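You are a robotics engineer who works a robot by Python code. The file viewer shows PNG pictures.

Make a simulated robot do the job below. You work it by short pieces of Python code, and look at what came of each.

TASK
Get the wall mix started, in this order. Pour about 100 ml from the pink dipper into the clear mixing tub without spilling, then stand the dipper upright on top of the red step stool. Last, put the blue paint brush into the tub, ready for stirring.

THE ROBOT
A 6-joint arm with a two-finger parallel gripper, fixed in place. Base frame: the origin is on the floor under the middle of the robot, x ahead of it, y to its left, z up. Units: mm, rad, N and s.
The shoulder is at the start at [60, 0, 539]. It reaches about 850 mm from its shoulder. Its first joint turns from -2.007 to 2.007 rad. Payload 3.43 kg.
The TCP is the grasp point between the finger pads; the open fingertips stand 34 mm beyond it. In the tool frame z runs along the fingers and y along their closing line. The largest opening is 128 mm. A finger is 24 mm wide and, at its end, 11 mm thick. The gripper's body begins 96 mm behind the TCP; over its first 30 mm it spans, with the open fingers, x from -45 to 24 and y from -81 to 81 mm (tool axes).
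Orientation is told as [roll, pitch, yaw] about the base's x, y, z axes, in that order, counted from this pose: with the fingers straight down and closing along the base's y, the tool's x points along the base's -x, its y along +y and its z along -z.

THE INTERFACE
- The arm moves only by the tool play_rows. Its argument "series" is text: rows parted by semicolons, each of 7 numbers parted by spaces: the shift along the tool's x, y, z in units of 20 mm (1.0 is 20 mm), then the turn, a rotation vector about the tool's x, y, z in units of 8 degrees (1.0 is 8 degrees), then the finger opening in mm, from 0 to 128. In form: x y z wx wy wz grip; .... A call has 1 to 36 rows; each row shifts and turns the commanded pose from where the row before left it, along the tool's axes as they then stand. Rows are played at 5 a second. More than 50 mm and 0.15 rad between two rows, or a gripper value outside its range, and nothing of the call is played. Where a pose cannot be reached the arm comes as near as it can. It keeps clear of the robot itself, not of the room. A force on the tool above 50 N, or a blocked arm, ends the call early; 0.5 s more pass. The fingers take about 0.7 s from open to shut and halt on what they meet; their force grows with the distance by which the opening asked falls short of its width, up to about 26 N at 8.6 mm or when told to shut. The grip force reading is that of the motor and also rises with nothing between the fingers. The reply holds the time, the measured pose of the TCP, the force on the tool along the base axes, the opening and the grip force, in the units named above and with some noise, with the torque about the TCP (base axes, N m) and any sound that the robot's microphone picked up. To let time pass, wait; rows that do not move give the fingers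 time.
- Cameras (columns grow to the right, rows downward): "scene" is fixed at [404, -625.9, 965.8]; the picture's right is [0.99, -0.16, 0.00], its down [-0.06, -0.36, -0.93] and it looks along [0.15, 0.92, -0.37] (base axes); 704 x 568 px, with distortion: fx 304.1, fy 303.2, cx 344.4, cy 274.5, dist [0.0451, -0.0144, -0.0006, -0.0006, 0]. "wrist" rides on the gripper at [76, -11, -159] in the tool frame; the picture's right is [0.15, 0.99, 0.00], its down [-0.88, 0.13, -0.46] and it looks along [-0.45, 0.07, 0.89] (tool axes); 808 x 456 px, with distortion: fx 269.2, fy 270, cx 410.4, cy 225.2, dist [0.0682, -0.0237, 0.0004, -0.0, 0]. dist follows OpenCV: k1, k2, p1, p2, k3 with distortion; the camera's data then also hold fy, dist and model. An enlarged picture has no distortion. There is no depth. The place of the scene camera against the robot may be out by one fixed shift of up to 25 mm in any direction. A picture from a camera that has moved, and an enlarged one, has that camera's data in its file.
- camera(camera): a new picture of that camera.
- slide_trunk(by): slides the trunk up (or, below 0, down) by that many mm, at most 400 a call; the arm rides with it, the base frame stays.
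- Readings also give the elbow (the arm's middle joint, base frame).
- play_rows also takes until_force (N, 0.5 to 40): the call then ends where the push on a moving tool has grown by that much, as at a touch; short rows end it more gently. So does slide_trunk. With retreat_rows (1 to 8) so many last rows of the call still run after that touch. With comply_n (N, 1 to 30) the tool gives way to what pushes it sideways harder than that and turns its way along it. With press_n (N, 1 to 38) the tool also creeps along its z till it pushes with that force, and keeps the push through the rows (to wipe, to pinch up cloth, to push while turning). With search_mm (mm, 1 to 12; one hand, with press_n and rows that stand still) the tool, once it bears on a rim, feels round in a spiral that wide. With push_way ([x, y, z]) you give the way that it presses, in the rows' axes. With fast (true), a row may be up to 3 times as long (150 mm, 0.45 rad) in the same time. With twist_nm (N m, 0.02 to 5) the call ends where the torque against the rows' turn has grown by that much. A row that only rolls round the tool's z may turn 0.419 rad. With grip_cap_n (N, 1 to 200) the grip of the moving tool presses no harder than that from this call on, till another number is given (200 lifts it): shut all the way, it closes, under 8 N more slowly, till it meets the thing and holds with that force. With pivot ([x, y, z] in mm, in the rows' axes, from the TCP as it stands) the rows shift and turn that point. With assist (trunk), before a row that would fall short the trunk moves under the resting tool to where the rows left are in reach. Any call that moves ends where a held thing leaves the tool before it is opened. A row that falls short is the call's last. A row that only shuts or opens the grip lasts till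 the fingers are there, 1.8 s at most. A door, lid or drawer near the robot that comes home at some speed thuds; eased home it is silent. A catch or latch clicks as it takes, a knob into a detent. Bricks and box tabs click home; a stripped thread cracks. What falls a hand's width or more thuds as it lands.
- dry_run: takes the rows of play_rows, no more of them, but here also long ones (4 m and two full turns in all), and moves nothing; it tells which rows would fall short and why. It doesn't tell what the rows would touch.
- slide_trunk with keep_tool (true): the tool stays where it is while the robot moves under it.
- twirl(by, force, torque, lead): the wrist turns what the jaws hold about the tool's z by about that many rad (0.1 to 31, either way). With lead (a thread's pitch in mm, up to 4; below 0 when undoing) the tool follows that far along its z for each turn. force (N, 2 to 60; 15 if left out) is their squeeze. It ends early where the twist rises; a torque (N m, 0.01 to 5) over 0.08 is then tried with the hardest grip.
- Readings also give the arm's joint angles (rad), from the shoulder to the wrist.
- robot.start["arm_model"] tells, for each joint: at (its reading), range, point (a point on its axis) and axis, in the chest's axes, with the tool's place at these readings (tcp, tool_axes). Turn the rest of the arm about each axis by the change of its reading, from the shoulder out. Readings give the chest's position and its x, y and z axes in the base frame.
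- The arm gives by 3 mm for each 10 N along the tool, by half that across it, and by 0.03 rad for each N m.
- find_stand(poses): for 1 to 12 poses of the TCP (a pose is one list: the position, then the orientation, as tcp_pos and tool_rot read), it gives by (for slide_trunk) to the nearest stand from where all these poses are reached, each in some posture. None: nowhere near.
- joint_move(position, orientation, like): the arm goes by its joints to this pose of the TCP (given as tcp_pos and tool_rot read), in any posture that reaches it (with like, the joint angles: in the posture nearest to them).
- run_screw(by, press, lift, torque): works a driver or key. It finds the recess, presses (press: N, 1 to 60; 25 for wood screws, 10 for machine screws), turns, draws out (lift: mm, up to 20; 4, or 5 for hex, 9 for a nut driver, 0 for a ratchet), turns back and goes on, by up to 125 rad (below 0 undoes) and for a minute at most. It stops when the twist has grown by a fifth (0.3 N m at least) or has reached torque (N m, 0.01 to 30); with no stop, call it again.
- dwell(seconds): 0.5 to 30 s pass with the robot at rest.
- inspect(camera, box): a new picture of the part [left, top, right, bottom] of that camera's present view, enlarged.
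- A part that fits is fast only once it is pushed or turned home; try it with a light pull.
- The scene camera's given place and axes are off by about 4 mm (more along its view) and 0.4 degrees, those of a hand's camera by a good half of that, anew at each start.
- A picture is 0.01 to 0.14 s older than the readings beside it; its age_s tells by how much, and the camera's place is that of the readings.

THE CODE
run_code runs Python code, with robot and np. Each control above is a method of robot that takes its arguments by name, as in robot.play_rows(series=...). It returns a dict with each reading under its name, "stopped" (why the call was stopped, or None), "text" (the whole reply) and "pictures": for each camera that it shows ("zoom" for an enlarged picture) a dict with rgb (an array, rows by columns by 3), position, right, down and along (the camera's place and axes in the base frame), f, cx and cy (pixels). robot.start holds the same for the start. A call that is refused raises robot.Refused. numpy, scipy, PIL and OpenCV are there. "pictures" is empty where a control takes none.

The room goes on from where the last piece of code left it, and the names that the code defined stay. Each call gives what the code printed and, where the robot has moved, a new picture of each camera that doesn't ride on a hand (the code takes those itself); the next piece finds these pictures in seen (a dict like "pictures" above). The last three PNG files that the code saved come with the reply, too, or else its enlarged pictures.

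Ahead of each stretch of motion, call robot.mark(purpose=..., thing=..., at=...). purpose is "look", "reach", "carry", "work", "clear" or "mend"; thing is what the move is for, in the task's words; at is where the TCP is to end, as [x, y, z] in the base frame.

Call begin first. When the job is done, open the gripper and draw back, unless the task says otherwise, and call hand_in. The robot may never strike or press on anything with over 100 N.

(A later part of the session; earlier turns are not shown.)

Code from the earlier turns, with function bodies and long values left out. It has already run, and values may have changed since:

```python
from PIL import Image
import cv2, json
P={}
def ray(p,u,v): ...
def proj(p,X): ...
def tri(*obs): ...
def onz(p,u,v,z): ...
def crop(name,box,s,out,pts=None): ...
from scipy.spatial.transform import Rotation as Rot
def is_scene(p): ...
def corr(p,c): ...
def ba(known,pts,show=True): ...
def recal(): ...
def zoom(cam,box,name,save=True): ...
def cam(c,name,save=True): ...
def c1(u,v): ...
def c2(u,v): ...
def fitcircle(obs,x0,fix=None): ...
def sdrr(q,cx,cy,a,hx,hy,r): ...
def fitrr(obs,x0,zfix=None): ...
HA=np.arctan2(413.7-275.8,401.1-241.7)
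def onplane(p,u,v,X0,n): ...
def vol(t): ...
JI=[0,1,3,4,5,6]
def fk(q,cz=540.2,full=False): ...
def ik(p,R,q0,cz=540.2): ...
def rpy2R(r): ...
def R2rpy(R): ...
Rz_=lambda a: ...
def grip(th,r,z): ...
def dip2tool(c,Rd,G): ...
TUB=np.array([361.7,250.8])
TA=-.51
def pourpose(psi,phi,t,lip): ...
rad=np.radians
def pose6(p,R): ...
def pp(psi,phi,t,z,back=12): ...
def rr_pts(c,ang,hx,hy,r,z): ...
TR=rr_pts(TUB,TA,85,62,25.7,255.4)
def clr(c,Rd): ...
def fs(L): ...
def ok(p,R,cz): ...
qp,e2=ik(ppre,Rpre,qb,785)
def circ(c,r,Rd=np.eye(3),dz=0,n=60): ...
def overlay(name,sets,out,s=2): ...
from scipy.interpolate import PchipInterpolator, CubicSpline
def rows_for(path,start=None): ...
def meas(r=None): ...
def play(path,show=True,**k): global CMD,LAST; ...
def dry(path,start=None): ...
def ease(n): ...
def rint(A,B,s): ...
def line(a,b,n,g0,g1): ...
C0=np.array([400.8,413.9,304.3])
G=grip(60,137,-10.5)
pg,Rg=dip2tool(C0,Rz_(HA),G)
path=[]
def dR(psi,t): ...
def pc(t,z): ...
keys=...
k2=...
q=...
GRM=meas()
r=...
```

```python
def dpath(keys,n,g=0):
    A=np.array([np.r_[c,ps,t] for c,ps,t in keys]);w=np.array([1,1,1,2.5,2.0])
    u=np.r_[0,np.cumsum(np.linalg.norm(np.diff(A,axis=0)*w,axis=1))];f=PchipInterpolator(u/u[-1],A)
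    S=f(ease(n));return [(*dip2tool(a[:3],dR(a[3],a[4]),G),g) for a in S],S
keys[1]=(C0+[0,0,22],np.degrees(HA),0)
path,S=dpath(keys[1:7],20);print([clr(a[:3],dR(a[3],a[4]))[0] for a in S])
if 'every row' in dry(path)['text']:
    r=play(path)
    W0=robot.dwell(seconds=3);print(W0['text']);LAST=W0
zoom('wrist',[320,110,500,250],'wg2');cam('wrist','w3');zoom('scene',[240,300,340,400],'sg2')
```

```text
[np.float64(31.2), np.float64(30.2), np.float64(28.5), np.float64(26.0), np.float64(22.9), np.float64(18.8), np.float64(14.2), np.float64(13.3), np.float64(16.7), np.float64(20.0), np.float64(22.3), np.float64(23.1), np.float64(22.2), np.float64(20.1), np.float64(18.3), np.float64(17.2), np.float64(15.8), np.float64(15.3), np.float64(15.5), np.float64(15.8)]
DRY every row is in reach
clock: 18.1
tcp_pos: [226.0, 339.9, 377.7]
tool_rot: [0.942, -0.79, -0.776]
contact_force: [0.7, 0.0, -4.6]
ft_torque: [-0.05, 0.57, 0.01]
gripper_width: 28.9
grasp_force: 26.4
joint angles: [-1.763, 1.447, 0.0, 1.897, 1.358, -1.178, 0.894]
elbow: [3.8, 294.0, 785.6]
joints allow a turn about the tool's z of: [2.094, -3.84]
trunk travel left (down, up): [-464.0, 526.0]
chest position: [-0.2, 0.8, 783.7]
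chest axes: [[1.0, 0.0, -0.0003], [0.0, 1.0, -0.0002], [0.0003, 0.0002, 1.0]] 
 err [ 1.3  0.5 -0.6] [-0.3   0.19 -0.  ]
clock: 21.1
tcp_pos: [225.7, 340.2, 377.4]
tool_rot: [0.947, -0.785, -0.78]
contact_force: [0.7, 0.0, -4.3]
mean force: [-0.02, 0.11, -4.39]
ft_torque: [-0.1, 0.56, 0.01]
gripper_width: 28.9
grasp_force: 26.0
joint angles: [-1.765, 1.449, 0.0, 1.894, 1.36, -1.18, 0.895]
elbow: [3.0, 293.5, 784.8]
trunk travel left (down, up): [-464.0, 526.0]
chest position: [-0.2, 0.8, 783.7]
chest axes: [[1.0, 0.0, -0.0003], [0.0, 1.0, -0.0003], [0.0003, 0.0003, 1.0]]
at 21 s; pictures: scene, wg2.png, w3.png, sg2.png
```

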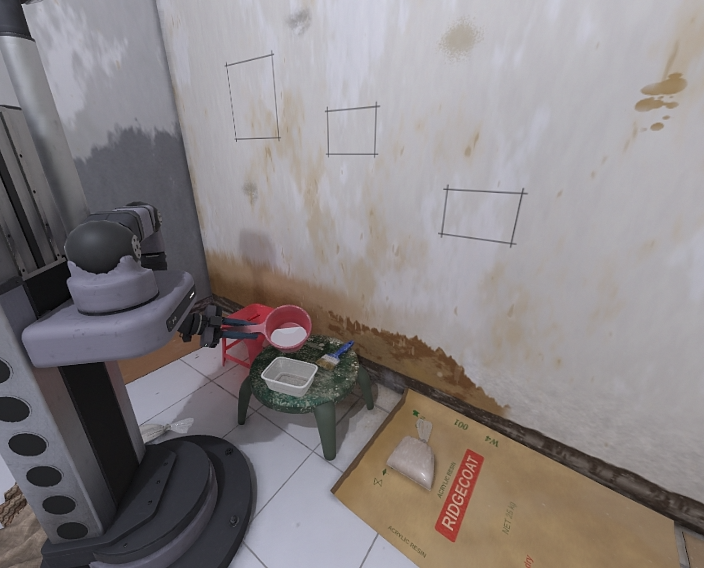

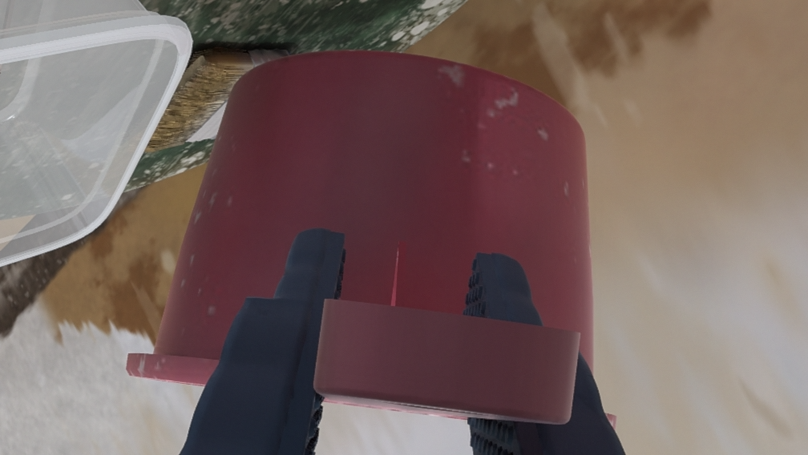

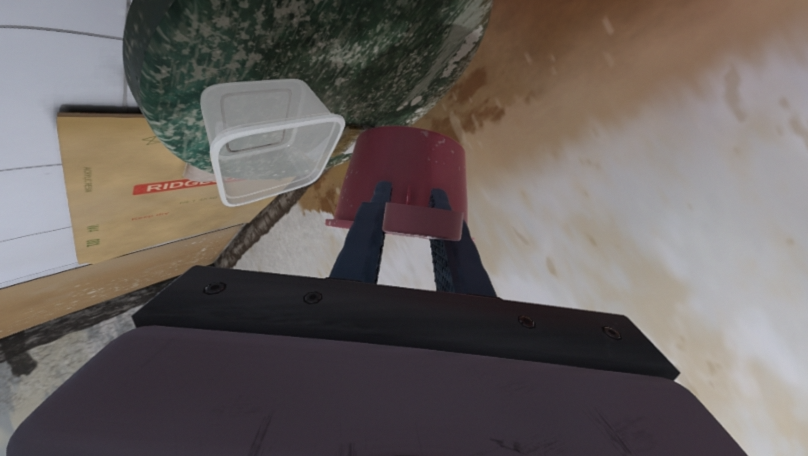

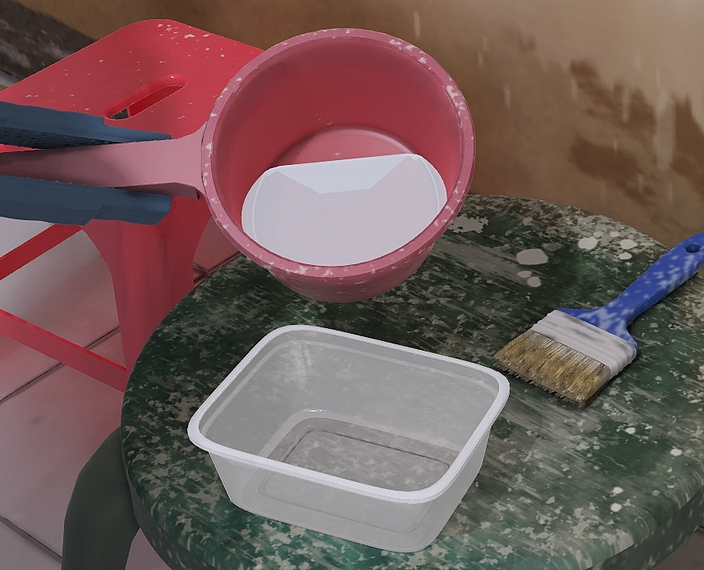

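```python
GM=(Rz_(HA).T@(GRM[0]-C0),Rz_(HA).T@GRM[1])
def dpose(r=None,droop=.5):
    p,R=meas(r);Rd=R@GM[1].T@Rot.from_euler('y',rad(droop)).as_matrix();return p-Rd@GM[0],Rd
def shore(c,Rd,lev):
    n=Rd[2];h=lev-c[2];o=[]
    for a in np.linspace(0,2*np.pi,90,endpoint=False):
        k=n[0]*np.cos(a)+n[1]*np.sin(a);z=(h-75.4*k)/(n[2]+.147*k)
        if -100<=z<=0:o.append([(75.4+.147*z)*np.cos(a),(75.4+.147*z)*np.sin(a),z])
    m=np.hypot(*n[:2]);e=n[:2]/m;d=(h+100*n[2])/m
    if abs(d)<60.7:
        w=np.sqrt(60.7**2-d*d)
        for s in np.linspace(-w,w,20):o.append([*(e*d+s*np.array([-e[1],e[0]])),-100])
    return np.array(o)@Rd.T+c
def volat(c,Rd,lev):
    n=Rd[2];m=max(np.hypot(*n[:2]),1e-6);z=-(np.arange(1000)+.5)/10;Rr=75.4+.147*z
    d=np.clip((lev-c[2]-z*n[2])/m/Rr,-1,1);return (Rr**2*(np.pi-np.arccos(d)+d*np.sqrt(1-d*d))).sum()*.1/1000
from scipy.optimize import brentq
def levfor(c,Rd,V):return brentq(lambda l:volat(c,Rd,l)-V,c[2]-200,c[2]+100)
c,Rd=dpose();print(c,np.degrees(np.arccos(Rd[2,2])),levfor(c,Rd,353))
zoom('scene',[258,298,320,358],'sg3')
overlay('sg3',[circ(c,75.4,Rd),circ(c,83.5,Rd),shore(c,Rd,levfor(c,Rd,353)),circ(c,60.7,Rd,-100)],'o.png')
overlay('wg2',[circ(c,83.5,Rd),circ(c,62,Rd,-104),TR],'o2.png')
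```

```text
[363.83023012 333.90821441 384.55772044] 35.162843363628745 323.4821379200156
at 21 s; pictures: sg3.png, o.png, o2.png
```

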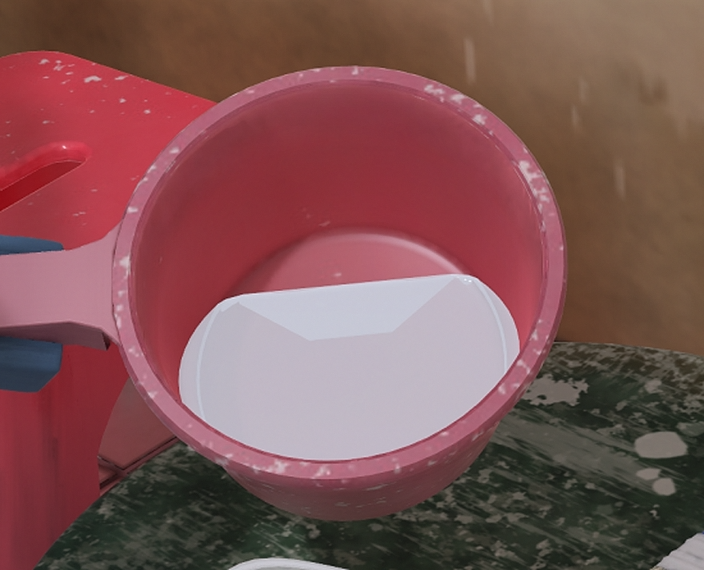

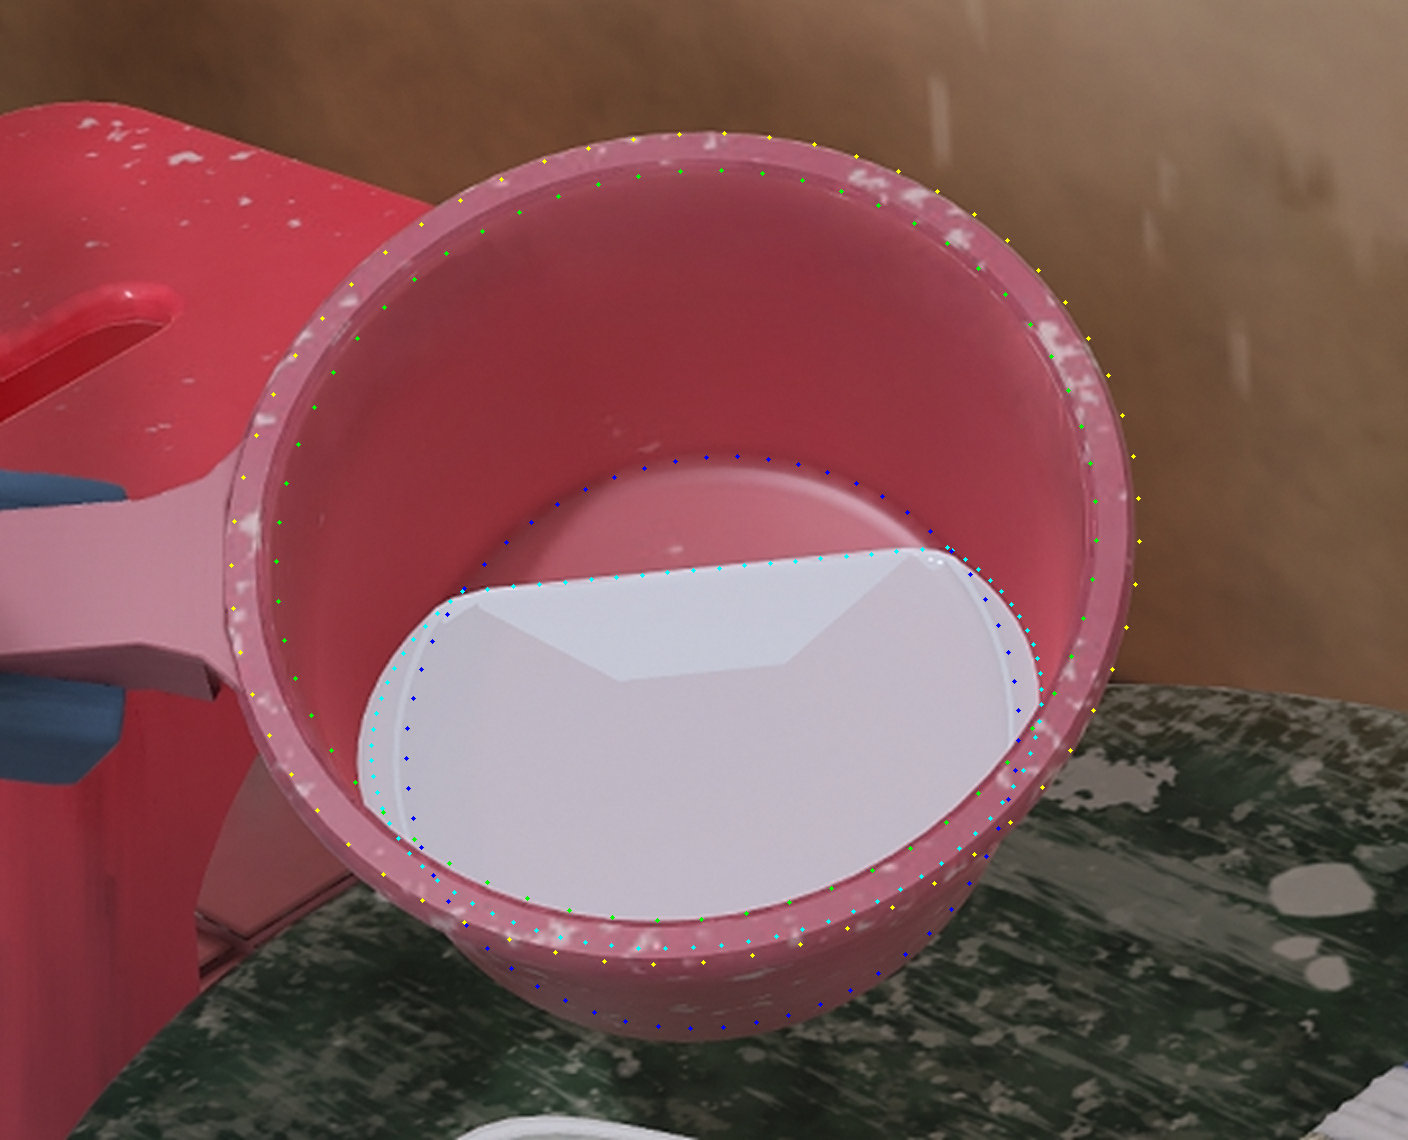

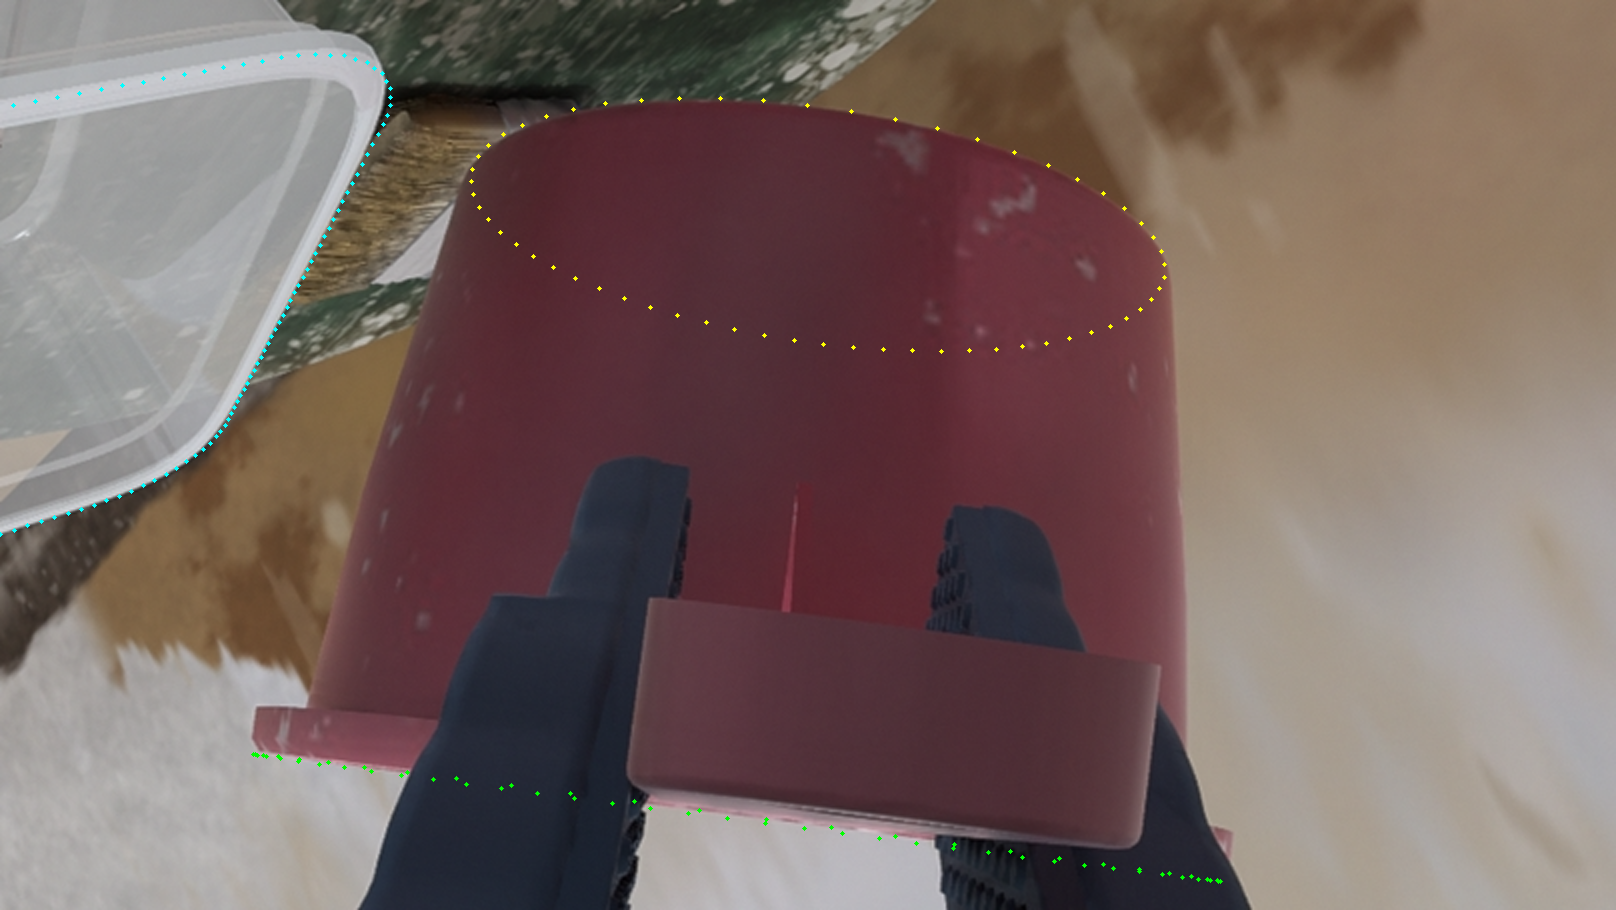

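```python
def gauge(name='g',show=False):
    zoom('scene',[250,303,330,398],name,False);c,Rd=dpose();im=P[name]['rgb'].astype(float);V=[]
    from scipy.ndimage import map_coordinates
    for x in np.linspace(-28,28,9):
        ys=np.linspace(45,-30,600);X=np.c_[np.full_like(ys,x),ys,np.full_like(ys,-100)]@Rd.T+c;uv=proj(P[name],X)
        g=map_coordinates(im[...,1],[uv[:,1],uv[:,0]],order=1);i=np.argmax(g>145)
        V.append(volat(c,Rd,X[i,2]))
    lip=(circ(c,76,Rd,0,360))[:,2].min()
    out=dict(V=round(float(np.median(V)),1),sd=round(float(np.std(V)),1),tilt=round(float(np.degrees(np.arccos(Rd[2,2]))),2),cap=round(float(volat(c,Rd,lip)),1))
    if show:Image.fromarray(P[name]['rgb']).save(name+'.png')
    return out
V0=gauge();print(V0)
lipz=PchipInterpolator([24,35,45,50,55,59,63],[361,341,322,312,303,298,295])
def tp(t):return (*dip2tool(pc(t,float(lipz(t))),dR(0,t),G),0)
ts=[35.5,36.7,38.3,40,41.7,43.2,44.5,45.6,46.5,47.3,48,48.6,49.2,49.8,50.4,50.9,51.3,51.5]
robot.mark(purpose="work",thing="pour from the pink dipper into the clear mixing tub",at=[float(x) for x in tp(54.5)[0]])
r=play([tp(t) for t in ts]+[tp(51.5)]*3)
print(gauge('g1',True));zoom('wrist',[220,60,480,260],'wp1')
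```

```text
{'V': 357.8, 'sd': 1.7, 'tilt': 35.16, 'cap': 636.4}
clock: 25.3
tcp_pos: [226.0, 324.5, 365.1]
tool_rot: [1.188, -0.571, -0.932]
contact_force: [0.1, -0.8, -4.0]
mean force: [-0.09, -0.27, -4.16]
ft_torque: [-0.1, 0.59, 0.0]
gripper_width: 28.9
grasp_force: 25.8
joint angles: [-1.798, 1.595, 0.0, 1.873, 1.279, -1.332, 1.293]
elbow: [-3.2, 291.6, 742.9]
joints allow a turn about the tool's z of: [1.571, -4.189]
trunk travel left (down, up): [-464.0, 526.0]
chest position: [-0.2, 0.8, 783.7]
chest axes: [[1.0, 0.0, -0.0002], [0.0, 1.0, -0.0002], [0.0002, 0.0002, 1.0]] 
 err [ 1.3 -1.3 -0.1] [-0.2   0.11  0.05]
{'V': 75.8, 'sd': 9.7, 'tilt': 51.42, 'cap': 275.1}
at 26 s; pictures: scene, g1.png, wp1.png
```

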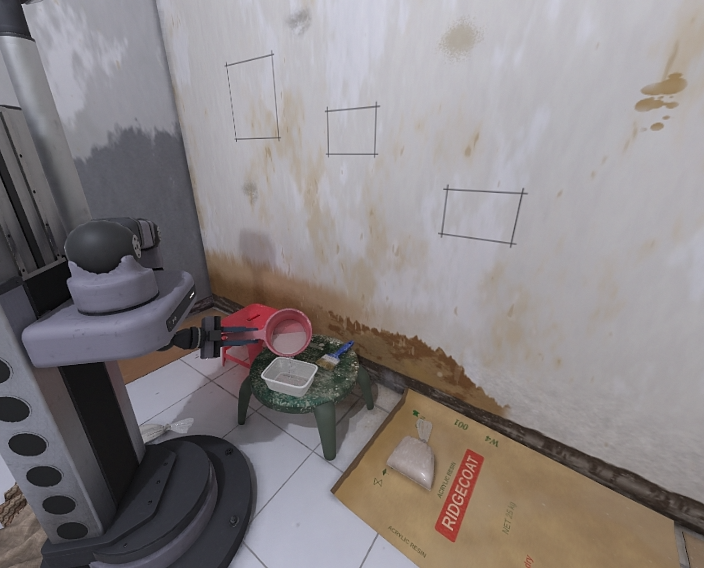

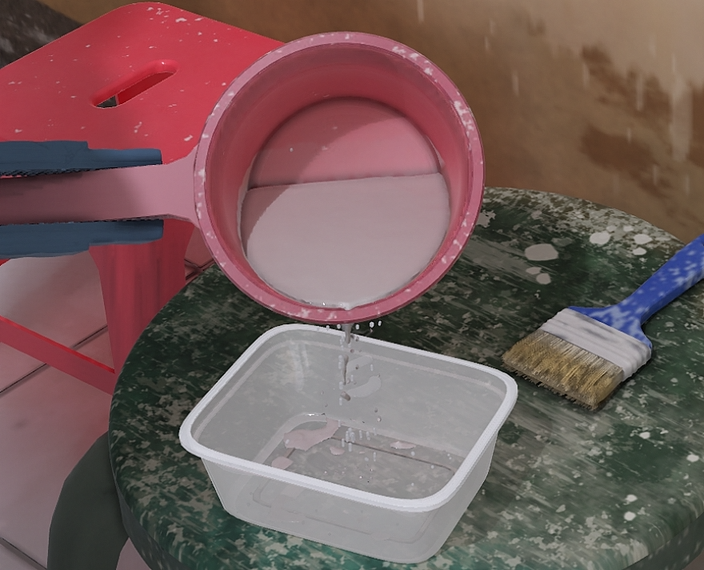

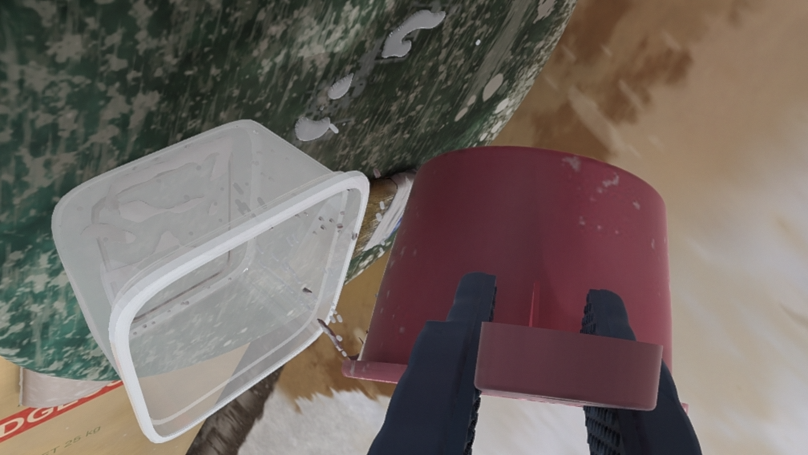

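```python
path=[(*dip2tool(np.array([361.7,y,z]),dR(0,t),G),0) for t,y,z in zip([49.5,46.5,44,42.6,42,42,42],[316,311,302,292,283,277.5,275],[375.5,381,385.5,388,389,389,389])]
R1=LAST
robot.mark(purpose="mend",thing="pink dipper over the clear mixing tub",at=[float(x) for x in path[-1][0]])
r=play(path)
W1=robot.dwell(seconds=2);print(W1['text']);LAST=W1
zoom('scene',[250,303,330,398],'g2');zoom('wrist',[220,20,540,260],'wp2')
```

```text
clock: 27.5
tcp_pos: [226.2, 283.4, 380.8]
tool_rot: [1.069, -0.703, -0.857]
contact_force: [-0.1, -0.4, -4.3]
ft_torque: [-0.1, 0.57, 0.0]
gripper_width: 28.9
grasp_force: 25.9
joint angles: [-1.827, 1.52, 0.0, 2.047, 1.307, -1.274, 1.246]
elbow: [-15.7, 289.0, 768.3]
joints allow a turn about the tool's z of: [1.745, -4.189]
trunk travel left (down, up): [-464.0, 526.0]
chest position: [-0.2, 0.7, 783.7]
chest axes: [[1.0, 0.0, -0.0003], [0.0, 1.0, -0.0002], [0.0003, 0.0002, 1.0]] 
 err [ 1.5  1.4 -0.4] [-0.02 -0.31  0.3 ]
clock: 29.5
tcp_pos: [226.3, 283.3, 380.7]
tool_rot: [1.069, -0.703, -0.857]
contact_force: [-0.1, -0.7, -3.7]
mean force: [0.21, -0.06, -4.13]
ft_torque: [-0.07, 0.54, 0.01]
gripper_width: 28.9
grasp_force: 26.1
joint angles: [-1.827, 1.52, 0.0, 2.047, 1.307, -1.274, 1.246]
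elbow: [-15.7, 289.0, 768.3]
trunk travel left (down, up): [-464.0, 526.0]
chest position: [-0.2, 0.7, 783.7]
chest axes: [[1.0, 0.0, -0.0002], [0.0, 1.0, -0.0002], [0.0002, 0.0002, 1.0]]
at 30 s; pictures: scene, g2.png, wp2.png
```

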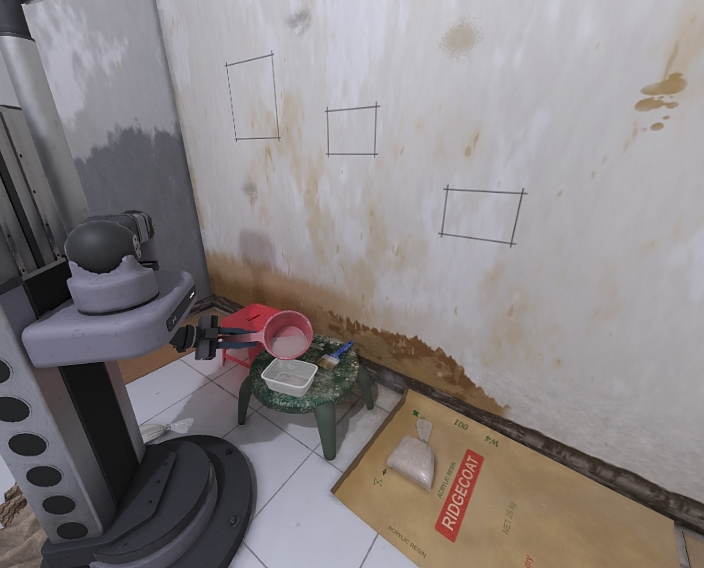

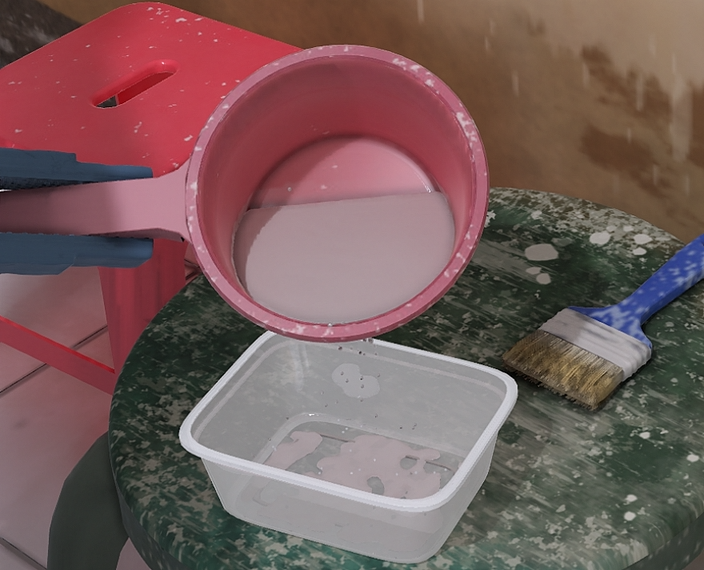

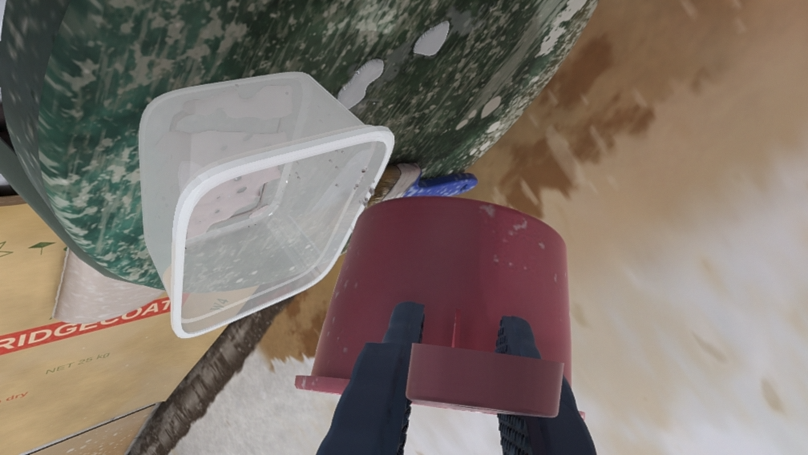

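```python
zoom('wrist',[330,20,430,95],'wp3')
zoom('scene',[262,352,322,400],'g3')
def topview(name,z,x0,x1,y0,y1,s=4):
    xs=np.arange(x0,x1,1/s);ys=np.arange(y1,y0,-1/s);X,Y=np.meshgrid(xs,ys)
    uv=proj(P[name],np.c_[X.ravel(),Y.ravel(),np.full(X.size,z)]).astype(np.float32)
    return cv2.remap(P[name]['rgb'],uv[:,0].reshape(X.shape),uv[:,1].reshape(X.shape),cv2.INTER_LINEAR)
Image.fromarray(np.hstack([topview('wp1',201,320,420,290,440),topview('wp3',201,320,420,290,440)])).save('tv.png')
def volpix(name,r,uvs):
    c,Rd=dpose(r);return [round(volat(c,Rd,onplane(name,u,v,c-100*Rd[:,2],Rd[:,2])[2]),1) for u,v in uvs]
print(volpix('g1',R1,[(300,183),(340,180),(400,175)]),volpix('g2',W1,[(300,203),(340,200),(400,194)]))
```

```text
[np.float64(328.6), np.float64(324.1), np.float64(320.8)] [np.float64(305.9), np.float64(302.1), np.float64(304.9)]
at 31 s; pictures: wp3.png, g3.png, tv.png
```

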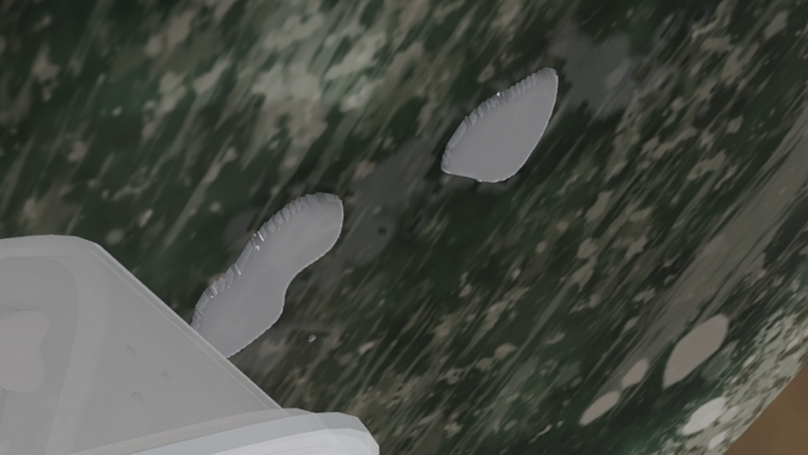

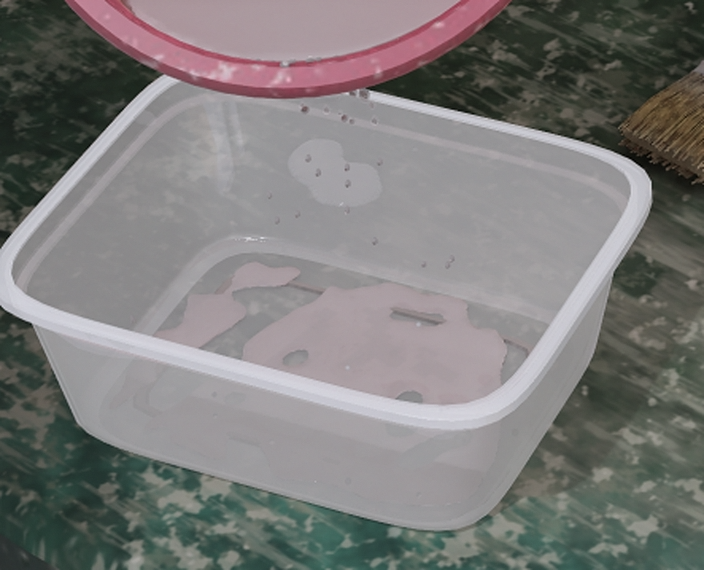

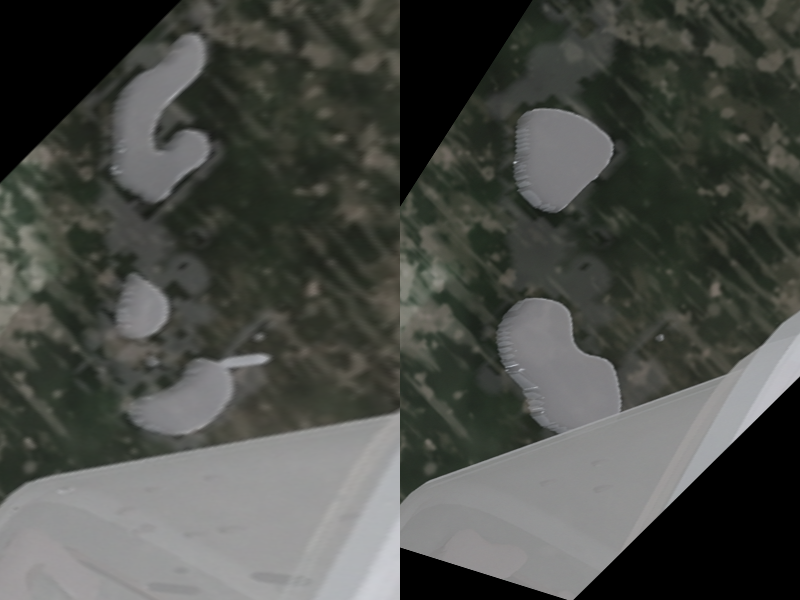

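```python
def pose3(psi,phi,t,lip):return pourpose(rad(psi),rad(phi),rad(t),np.array(lip,float))
def land(p,v,z=255.4):
    h=max(p[2]-z,0);t=(v[2]+np.sqrt(v[2]**2+2*9810*h))/9810;return p+v*t
def margins(psi,phi,t,lip,vf=280):
    c,Rd=pose3(psi,phi,t,lip);c=c+[1,0,-2];b=rad(phi-psi);mb=[];mf=[]
    for da in rad([-16,-8,0,8,16]):
        e=np.array([np.cos(b+da),np.sin(b+da),0])
        p1=c+Rd@(e*63+[0,0,-103]);p0=c+Rd@(e*77+[0,0,-8]);v=(p1-p0)/np.linalg.norm(p1-p0)*600
        mb.append(-sdrr(land(p1,v),*TUB,TA,80,57,21))
        p=c+Rd@(e*83.5);v=np.array([np.cos(rad(phi)),np.sin(rad(phi)),0])*vf
        mf.append(-sdrr(land(p,v),*TUB,TA,80,57,21))
    return min(mb),min(mf),clr(c,Rd)[0]
for phi in (-90,-75,-65,-55,-45):
    best=None
    for x in range(350,405,4):
        for y in range(200,250,4):
            m=[margins(0,phi,t,[x,y,z],vf) for t,z,vf in((50,316,200),(57,305,280))]
            s=min(min(a[:2]) for a in m)
            if best is None or s>best[0]:best=(s,x,y,np.round(m,1).tolist())
    print(phi,best)
    for psi in (0,10,20):
        pth=[(*dip2tool(*pose3(psi,phi,t,[best[1],best[2],z]),G),0) for t,z in((45,326),(50,316),(57,305),(60,301))]
        print('   ',psi,robot.dry_run(series=rows_for(pth))['text'][:150])
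```

```text
-90 (np.float64(-12.315725839831302), 382, 200, [[-5.1, -7.4, 8.9], [-12.2, -12.3, 7.9]])
    0 every row is in reach
    10 would fall short: row 3, 4 (row 3: the arm would meet the robot's body; short by 10.0 mm and 0.157 rad; the last pose is in reach with the trunk moved
    20 would fall short: row 1, 2, 3, 4 (row 1: the arm would meet the robot's body; short by 25.0 mm and 0.122 rad; no clear posture reaches the last pose f
-75 (np.float64(-5.831926800944096), 382, 208, [[0.1, -1.8, 9.9], [-5.7, -5.8, 9.2]])
    0 would fall short: row 1, 2, 3, 4 (row 1: the arm would meet the robot's body; short by 11.0 mm and 0.07 rad; the last pose is in reach with the trunk 
    10 would fall short: row 1, 2, 3, 4 (row 1: the arm would meet the robot's body; short by 15.0 mm and 0.087 rad; another posture of the arm reaches the l
    20 would fall short: row 1, 2, 3, 4 (row 1: the arm would meet the robot's body; short by 4.0 mm and 0.017 rad; no clear posture reaches the last pose fr
-65 (np.float64(0.6427644955740206), 386, 212, [[6.0, 4.0, 11.4], [1.2, 0.6, 11.2]])
    0 would fall short: row 1, 2, 3, 4 (row 1: the arm would meet the robot's body; short by 26.0 mm and 0.192 rad; no clear posture reaches the last pose f
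    10 would fall short: row 1, 2, 3, 4 (row 1: the arm would meet the robot's body; short by 31.0 mm and 0.192 rad; no clear posture reaches the last pose f
    20 would fall short: row 1, 2, 3, 4 (row 1: the arm would meet the robot's body; short by 38.0 mm and 0.227 rad; no clear posture reaches the last pose f
-55 (np.float64(7.964192613976067), 386, 220, [[12.6, 12.2, 13.1], [9.1, 8.0, 13.2]])
    0 would fall short: row 1, 2, 3, 4 (row 1: the arm would meet the robot's body; short by 39.0 mm and 0.314 rad; the last pose is in reach with the trunk
    10 would fall short: row 1, 2, 3, 4 (row 1: the arm would meet the robot's body; short by 42.0 mm and 0.297 rad; the last pose is in reach with the trunk
    20 would fall short: row 1, 2, 3, 4 (row 1: the arm would meet the robot's body; short by 49.0 mm and 0.332 rad; another posture of the arm reaches the l
-45 (np.float64(8.880634911354164), 394, 232, [[13.5, 14.3, 12.9], [9.0, 8.9, 13.3]])
    0 would fall short: row 1, 2, 3, 4 (row 1: the arm would meet the robot's body; short by 49.0 mm and 0.401 rad; the last pose is in reach with the trunk
    10 would fall short: row 1, 2, 3, 4 (row 1: the arm would meet the robot's body; short by 51.0 mm and 0.401 rad; the last pose is in reach with the trunk
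    20 would fall short: row 1, 2, 3, 4 (row 1: the arm would meet the robot's body; short by 56.0 mm and 0.419 rad; the last pose is in reach with the trunk
at 31 s; pictures: scene
```

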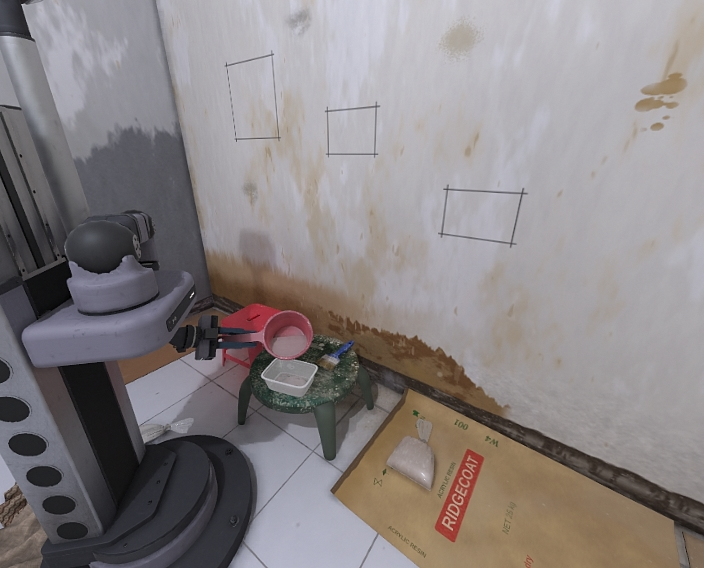

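```python
LIPS={-70:(382,209),-60:(385,216),-50:(390,225),-40:(394,234)}
qn=np.array(LAST['joint angles'])[JI]
cN=np.array([361.7,275,389.]);lipN=cN+dR(0,42)@[0,-80,0];print(lipN)
for phi,(x,y) in LIPS.items():
    for psi in (-10,-20,-30,-40,-50):
        K=[(psi*s,-90+(phi+90)*s,42,lipN+(np.array([x,y,334])-lipN)*s) for s in (.2,.4,.6,.8,1)]+[(psi,phi,t,[x,y,z]) for t,z in((45,326),(50,316),(57,305),(60,301))]
        pth=[(*dip2tool(*pose3(*k),G),0) for k in K];q=qn;Q=[]
        for p,R,_ in pth:q,e=ik(p,R,q,784);Q.append(q)
        print(phi,psi,Q[4].round(2),Q[-2].round(2),round(e,1),robot.dry_run(series=rows_for(pth))['text'][:200])
```

```text
[361.7        215.54841396 335.46955149]
-70 -10 [-1.59  1.09  2.39  1.   -1.    1.26] [-1.44  1.22  2.53  0.64 -1.34  1.68] 0.0 would fall short: row 5, 6, 7, 8, 9 (row 5: the arm would meet the robot's body; short by 8.0 mm and 0.07 rad; the last pose is in reach with the trunk moved by 150.0 mm; with assist the robot looks f
-70 -20 [-1.51  0.94  2.32  1.16 -0.77  1.04] [-1.34  0.98  2.54  0.61 -1.02  1.58] 1.5 would fall short: row 8, 9 (row 8: the arm would meet the robot's body; short by 17.0 mm and 0.122 rad; the last pose is in reach with the trunk moved by 150.0 mm; with assist the robot looks for a pl
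-70 -30 [-1.42  0.85  2.2   1.48 -0.6   0.68] [-1.24  0.79  2.47  0.68 -0.68  1.44] 0.0 would fall short: row 9 (row 9: the arm would meet the robot's body; short by 8.0 mm and 0.052 rad; the last pose is in reach with the trunk moved by 150.0 mm; with assist the robot looks for a place 
-70 -40 [-1.33  0.82  2.05  1.94 -0.54  0.21] [-1.14  0.69  2.35  0.94 -0.38  1.13] 0.0 every row is in reach
-70 -50 [-1.24  0.84  1.86  2.37 -0.61 -0.22] [-1.05  0.67  2.18  1.9  -0.22  0.16] 0.0 every row is in reach
-60 -10 [-1.5   0.95  2.47  0.87 -0.89  1.2 ] [-1.26  1.05  2.57  0.44 -1.16  1.52] 23.1 would fall short: row 3, 4, 5, 6, 7, 8, 9 (row 3: the arm would meet the robot's body; short by 8.0 mm and 0.07 rad; the last pose is in reach with the trunk moved by 200.0 mm; with assist the robot l
-60 -20 [-1.43  0.83  2.36  1.14 -0.63  0.9 ] [-1.16  0.8   2.57  0.42 -0.79  1.45] 9.9 would fall short: row 8, 9 (row 8: the arm would meet the robot's body; short by 18.0 mm and 0.122 rad; the last pose is in reach with the trunk moved by 200.0 mm; with assist the robot looks for a pl
-60 -30 [-1.36  0.77  2.2   1.62 -0.49  0.41] [-1.1   0.67  2.45  0.58 -0.43  1.29] 0.0 every row is in reach
-60 -40 [-1.28  0.78  2.01  2.19 -0.51 -0.16] [-1.04  0.64  2.27  1.47 -0.17  0.42] 0.0 every row is in reach
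-60 -50 [-1.21  0.84  1.79  2.58 -0.66 -0.53] [-0.98  0.68  2.05  2.78 -0.31 -0.87] 3.0 every row is in reach
-50 -10 [-1.4   0.83  2.49  0.81 -0.73  1.06] [-1.03  0.81  2.57  0.2  -0.78  1.35] 22.9 would fall short: row 2, 3, 4, 5, 6, 7, 8, 9 (row 2: the arm would meet the robot's body; short by 4.0 mm and 0.035 rad; the last pose is in reach with the trunk moved by 150.0 mm; with assist the rob
-50 -20 [-1.36  0.74  2.34  1.24 -0.49  0.64] [-1.02  0.66  2.52  0.28 -0.49  1.34] 0.0 would fall short: row 8, 9 (row 8: the arm would meet the robot's body; short by 10.0 mm and 0.07 rad; another posture of the arm reaches the last pose; with assist the robot looks for a place from wh
-50 -30 [-1.3   0.74  2.15  1.93 -0.43 -0.03] [-1.01  0.62  2.34  0.88 -0.15  0.8 ] 0.0 every row is in reach
-50 -40 [-1.24  0.79  1.93  2.46 -0.56 -0.54] [-0.98  0.66  2.12  2.79 -0.25 -1.05] 5.6 every row is in reach
-50 -50 [-1.18  0.89  1.67  2.74 -0.77 -0.78] [-0.99  0.74  1.91  2.86 -0.49 -1.03] 25.6 would fall short: row 8, 9 (row 8: joint 4 at its end (1 is at the shoulder); short by 18.0 mm and 0.122 rad; another posture of the arm reaches the last pose; with assist the robot looks for a place 
-40 -10 [-1.32  0.72  2.47  0.85 -0.54  0.84] [-0.91  0.66  2.57  0.01 -0.53  1.32] 1.5 would fall short: row 2, 3, 4, 5, 6, 7, 8, 9 (row 2: the arm would meet the robot's body; short by 11.0 mm and 0.087 rad; the last pose is in reach with the trunk moved by 50.0 mm; with assist the rob
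-40 -20 [-1.3   0.69  2.28  1.55 -0.38  0.19] [-0.96  0.6   2.4   0.31 -0.16  1.16] 0.0 every row is in reach
-40 -30 [-1.26  0.74  2.06  2.29 -0.46 -0.5 ] [-0.97  0.63  2.18  2.83 -0.19 -1.26] 8.8 would fall short: row 9 (row 9: joint 4 at its end (1 is at the shoulder); short by 8.0 mm and 0.052 rad; another posture of the arm reaches the last pose; with assist the robot looks for a place from
-40 -40 [-1.21  0.83  1.81  2.65 -0.67 -0.82] [-1.    0.71  1.97  2.86 -0.45 -1.19] 24.4 would fall short: row 8, 9 (row 8: joint 4 at its end (1 is at the shoulder); short by 11.0 mm and 0.087 rad; another posture of the arm reaches the last pose; with assist the robot looks for a place 
-40 -50 [-1.16  0.96  1.52  2.83 -0.92 -0.95] [-1.02  0.83  1.73  2.86 -0.69 -1.12] 42.0 would fall short: row 7, 8, 9 (row 7: joint 4 at its end (1 is at the shoulder); short by 14.0 mm and 0.087 rad; another posture of the arm reaches the last pose; with assist the robot looks for a pla
at 31 s; pictures: scene
```

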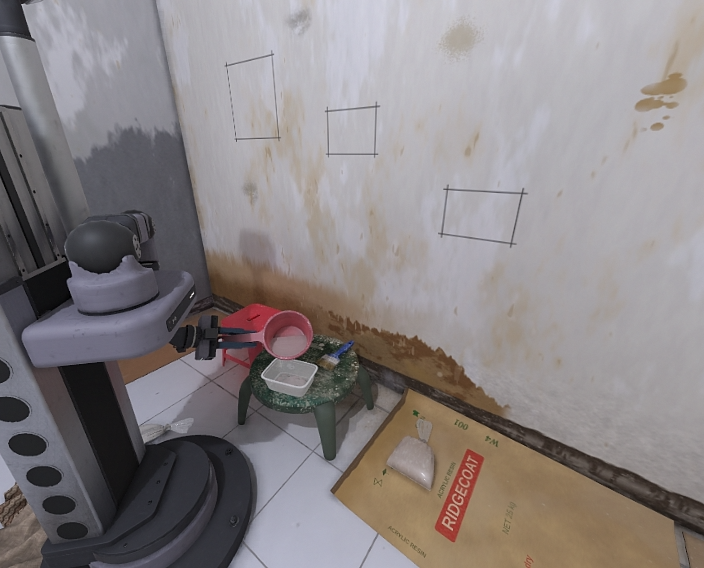

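```python
from scipy.ndimage import map_coordinates, gaussian_filter1d
def gauge_im(name,r=None,droop=.5):
    c,Rd=dpose(r,droop);im=P[name]['rgb'].astype(float);rat=im[...,1]/np.maximum(im[...,0],1)
    n=Rd[2];e=np.r_[n[:2]/np.hypot(*n[:2]),0];f=np.array([-e[1],e[0],0])
    ds=np.arange(38,-25,-.1);pr=0
    for x in np.linspace(-22,22,23):
        X=(ds[:,None]*e+x*f+[0,0,-100])@Rd.T+c;uv=proj(P[name],X);pr=pr+map_coordinates(rat,[uv[:,1],uv[:,0]],order=1)/23
    g=gaussian_filter1d(pr,8,order=1);i=np.argmax(g);lev=((ds[i]*e+[0,0,-100])@Rd.T+c)[2]
    lip=(circ(c,76,Rd,0,360))[:,2].min()
    return dict(V=round(float(volat(c,Rd,lev)),1),step=round(float(pr[min(i+25,len(pr)-1)]-pr[max(i-25,0)]),2),tilt=round(float(np.degrees(np.arccos(Rd[2,2]))),2),cap=round(float(volat(c,Rd,lip)),1))
print(gauge_im('sg3',W0),gauge_im('g1',R1),gauge_im('g2',W1))
PSI,PHI=-27,-56
def margins2(psi,phi,t,lip,vf,vb=800):
    c,Rd=pose3(psi,phi,t,lip);c=c+[1,0,-2];b=rad(phi-psi);mb=[];mf=[]
    for da in rad([-10,0,10]):
        e=np.array([np.cos(b+da),np.sin(b+da),0])
        p1=c+Rd@(e*63+[0,0,-103]);p0=c+Rd@(e*77+[0,0,-8]);v=(p1-p0)/np.linalg.norm(p1-p0)*vb
        mb.append(-sdrr(land(p1,v),*TUB,TA,80,57,21))
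        p=c+Rd@(e*83.5);v=np.array([np.cos(rad(phi)),np.sin(rad(phi)),0])*vf
        mf.append(-sdrr(land(p,v),*TUB,TA,80,57,21))
    return np.round([min(mb),min(mf),clr(c,Rd)[0]],1)
for xy in [(386,220),(384,221),(383,224),(386,224),(380,222)]:
    print(xy,[margins2(PSI,PHI,t,[*xy,z],200).tolist() for t,z in((42,331),(46,323),(50,315),(53,309),(56,304))])
lz=PchipInterpolator([42,46,50,53,56,60],[331,323,315,309,304,299])
LXY=np.array([384,222.])
def tp2(t):return (*dip2tool(*pose3(PSI,PHI,t,[*LXY,float(lz(t))]),G),0)
K=[(PSI*s,-90+(PHI+90)*s,42,lipN+(np.r_[LXY,331]-lipN)*s) for s in ease(18)]
print([float(clr(*pose3(*k))[0]) for k in K])
pathA=[(*dip2tool(*pose3(*k),G),0) for k in K]
dry(pathA+[tp2(t) for t in range(44,60,2)]);q=qn
for p,R,_ in pathA[::3]+[tp2(t) for t in range(42,60,2)]:q,e=ik(p,R,q,784);print(q.round(2))
```

```text
{'V': 357.1, 'step': 0.45, 'tilt': 35.16, 'cap': 636.4} {'V': 323.3, 'step': 0.16, 'tilt': 51.42, 'cap': 275.1} {'V': 301.0, 'step': 0.13, 'tilt': 42.1, 'cap': 459.9}
(386, 220) [[20.7, 13.2, 15.7], [19.2, 14.6, 13.5], [17.9, 16.0, 11.8], [17.1, 17.2, 10.5], [15.8, 18.2, 10.2]]
(384, 221) [[20.8, 15.5, 15.8], [19.3, 16.8, 13.6], [18.0, 18.2, 11.8], [17.2, 19.4, 10.6], [15.9, 20.3, 10.2]]
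(383, 224) [[18.7, 17.8, 15.0], [17.1, 19.1, 12.9], [15.9, 20.6, 10.9], [15.1, 21.7, 9.6], [13.7, 22.4, 9.6]]
(386, 224) [[17.2, 15.2, 14.5], [15.7, 16.5, 12.3], [14.4, 18.0, 10.5], [13.6, 19.1, 9.3], [12.3, 20.1, 8.8]]
(380, 222) [[21.9, 16.7, 16.2], [20.3, 17.4, 14.0], [18.7, 18.1, 12.1], [17.2, 18.7, 11.0], [14.5, 19.2, 10.8]]
[18.5, 18.4, 18.2, 18.0, 17.8, 17.5, 17.2, 17.1, 17.0, 16.9, 16.9, 16.9, 17.0, 17.1, 17.2, 17.4, 17.4, 17.4]
DRY every row is in reach
[-1.83  1.51  2.06  1.31 -1.27  1.25]
[-1.79  1.4   2.14  1.26 -1.2   1.26]
[-1.71  1.21  2.25  1.18 -1.05  1.24]
[-1.58  1.    2.32  1.13 -0.85  1.11]
[-1.46  0.84  2.3   1.24 -0.62  0.85]
[-1.38  0.78  2.25  1.46 -0.5   0.54]
[-1.37  0.77  2.23  1.54 -0.47  0.44]
[-1.34  0.75  2.26  1.43 -0.45  0.54]
[-1.31  0.73  2.3   1.3  -0.43  0.64]
[-1.27  0.72  2.33  1.17 -0.41  0.76]
[-1.24  0.7   2.36  1.02 -0.4   0.88]
[-1.2   0.69  2.39  0.87 -0.4   1.01]
[-1.15  0.68  2.42  0.71 -0.4   1.13]
[-1.11  0.67  2.44  0.57 -0.41  1.25]
[-1.06  0.66  2.47  0.42 -0.43  1.35]
at 31 s; pictures: scene
```

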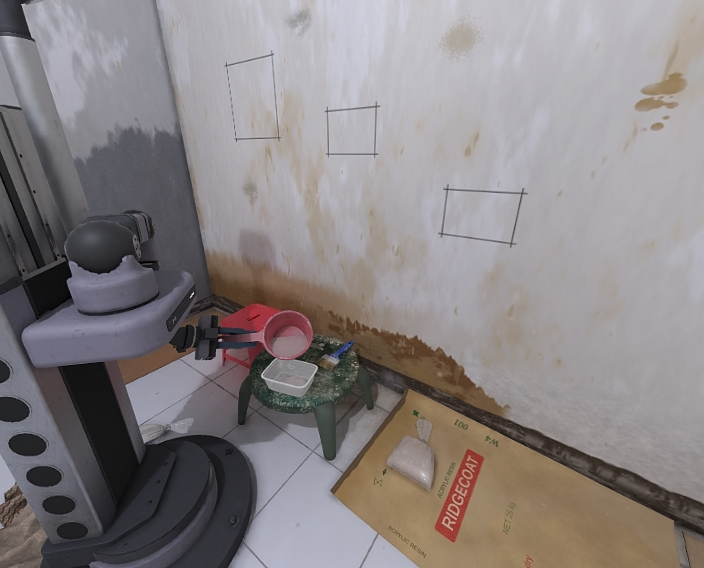

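```python
LXY=np.array([382,222.])
K=[(PSI*s,-90+(PHI+90)*s,42,lipN+(np.r_[LXY,331]-lipN)*s) for s in ease(18)]
pathA=[(*dip2tool(*pose3(*k),G),0) for k in K]
robot.mark(purpose="mend",thing="pink dipper over the clear mixing tub",at=[float(x) for x in pathA[-1][0]])
r=play(pathA)
W2=robot.dwell(seconds=4);print(W2['text']);LAST=W2
zoom('scene',[255,305,335,400],'g4');print(gauge_im('g4'));cam('wrist','w4',False);zoom('wrist',[320,110,500,250],'wg3',False)
c,Rd=dpose()
overlay('wg3',[circ(c,83.5,Rd),circ(c,62,Rd,-104),TR],'o2.png');overlay('w4',[TR],'o.png')
```

```text
clock: 34.9
tcp_pos: [240.8, 314.2, 456.9]
tool_rot: [0.357, -0.362, -0.716]
contact_force: [-0.4, -0.5, -3.9]
ft_torque: [0.04, 0.37, -0.01]
gripper_width: 28.9
grasp_force: 25.5
joint angles: [-1.377, 0.773, 0.0, 2.232, 1.531, -0.48, 0.463]
elbow: [106.0, 228.3, 972.5]
joints allow a turn about the tool's z of: [2.443, -3.491]
trunk travel left (down, up): [-464.0, 526.0]
chest position: [-0.3, 0.7, 783.7]
chest axes: [[1.0, 0.0, -0.0002], [0.0, 1.0, -0.0002], [0.0002, 0.0002, 1.0]] 
 err [ 0.8  0.4 -0. ] [ 0.   -0.26  0.04]
clock: 39.0
tcp_pos: [240.8, 314.3, 456.5]
tool_rot: [0.356, -0.359, -0.716]
contact_force: [0.9, 1.2, -4.8]
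mean force: [0.05, 0.03, -4.17]
ft_torque: [0.08, 0.38, -0.02]
gripper_width: 28.9
grasp_force: 26.3
joint angles: [-1.375, 0.773, 0.0, 2.231, 1.531, -0.476, 0.463]
elbow: [106.0, 228.3, 972.5]
trunk travel left (down, up): [-464.0, 526.0]
chest position: [-0.2, 0.7, 783.7]
chest axes: [[1.0, 0.0, -0.0002], [0.0, 1.0, -0.0002], [0.0002, 0.0002, 1.0]]
{'V': 314.1, 'step': 0.14, 'tilt': 42.34, 'cap': 454.2}
at 39 s; pictures: scene, g4.png, o2.png, o.png
```

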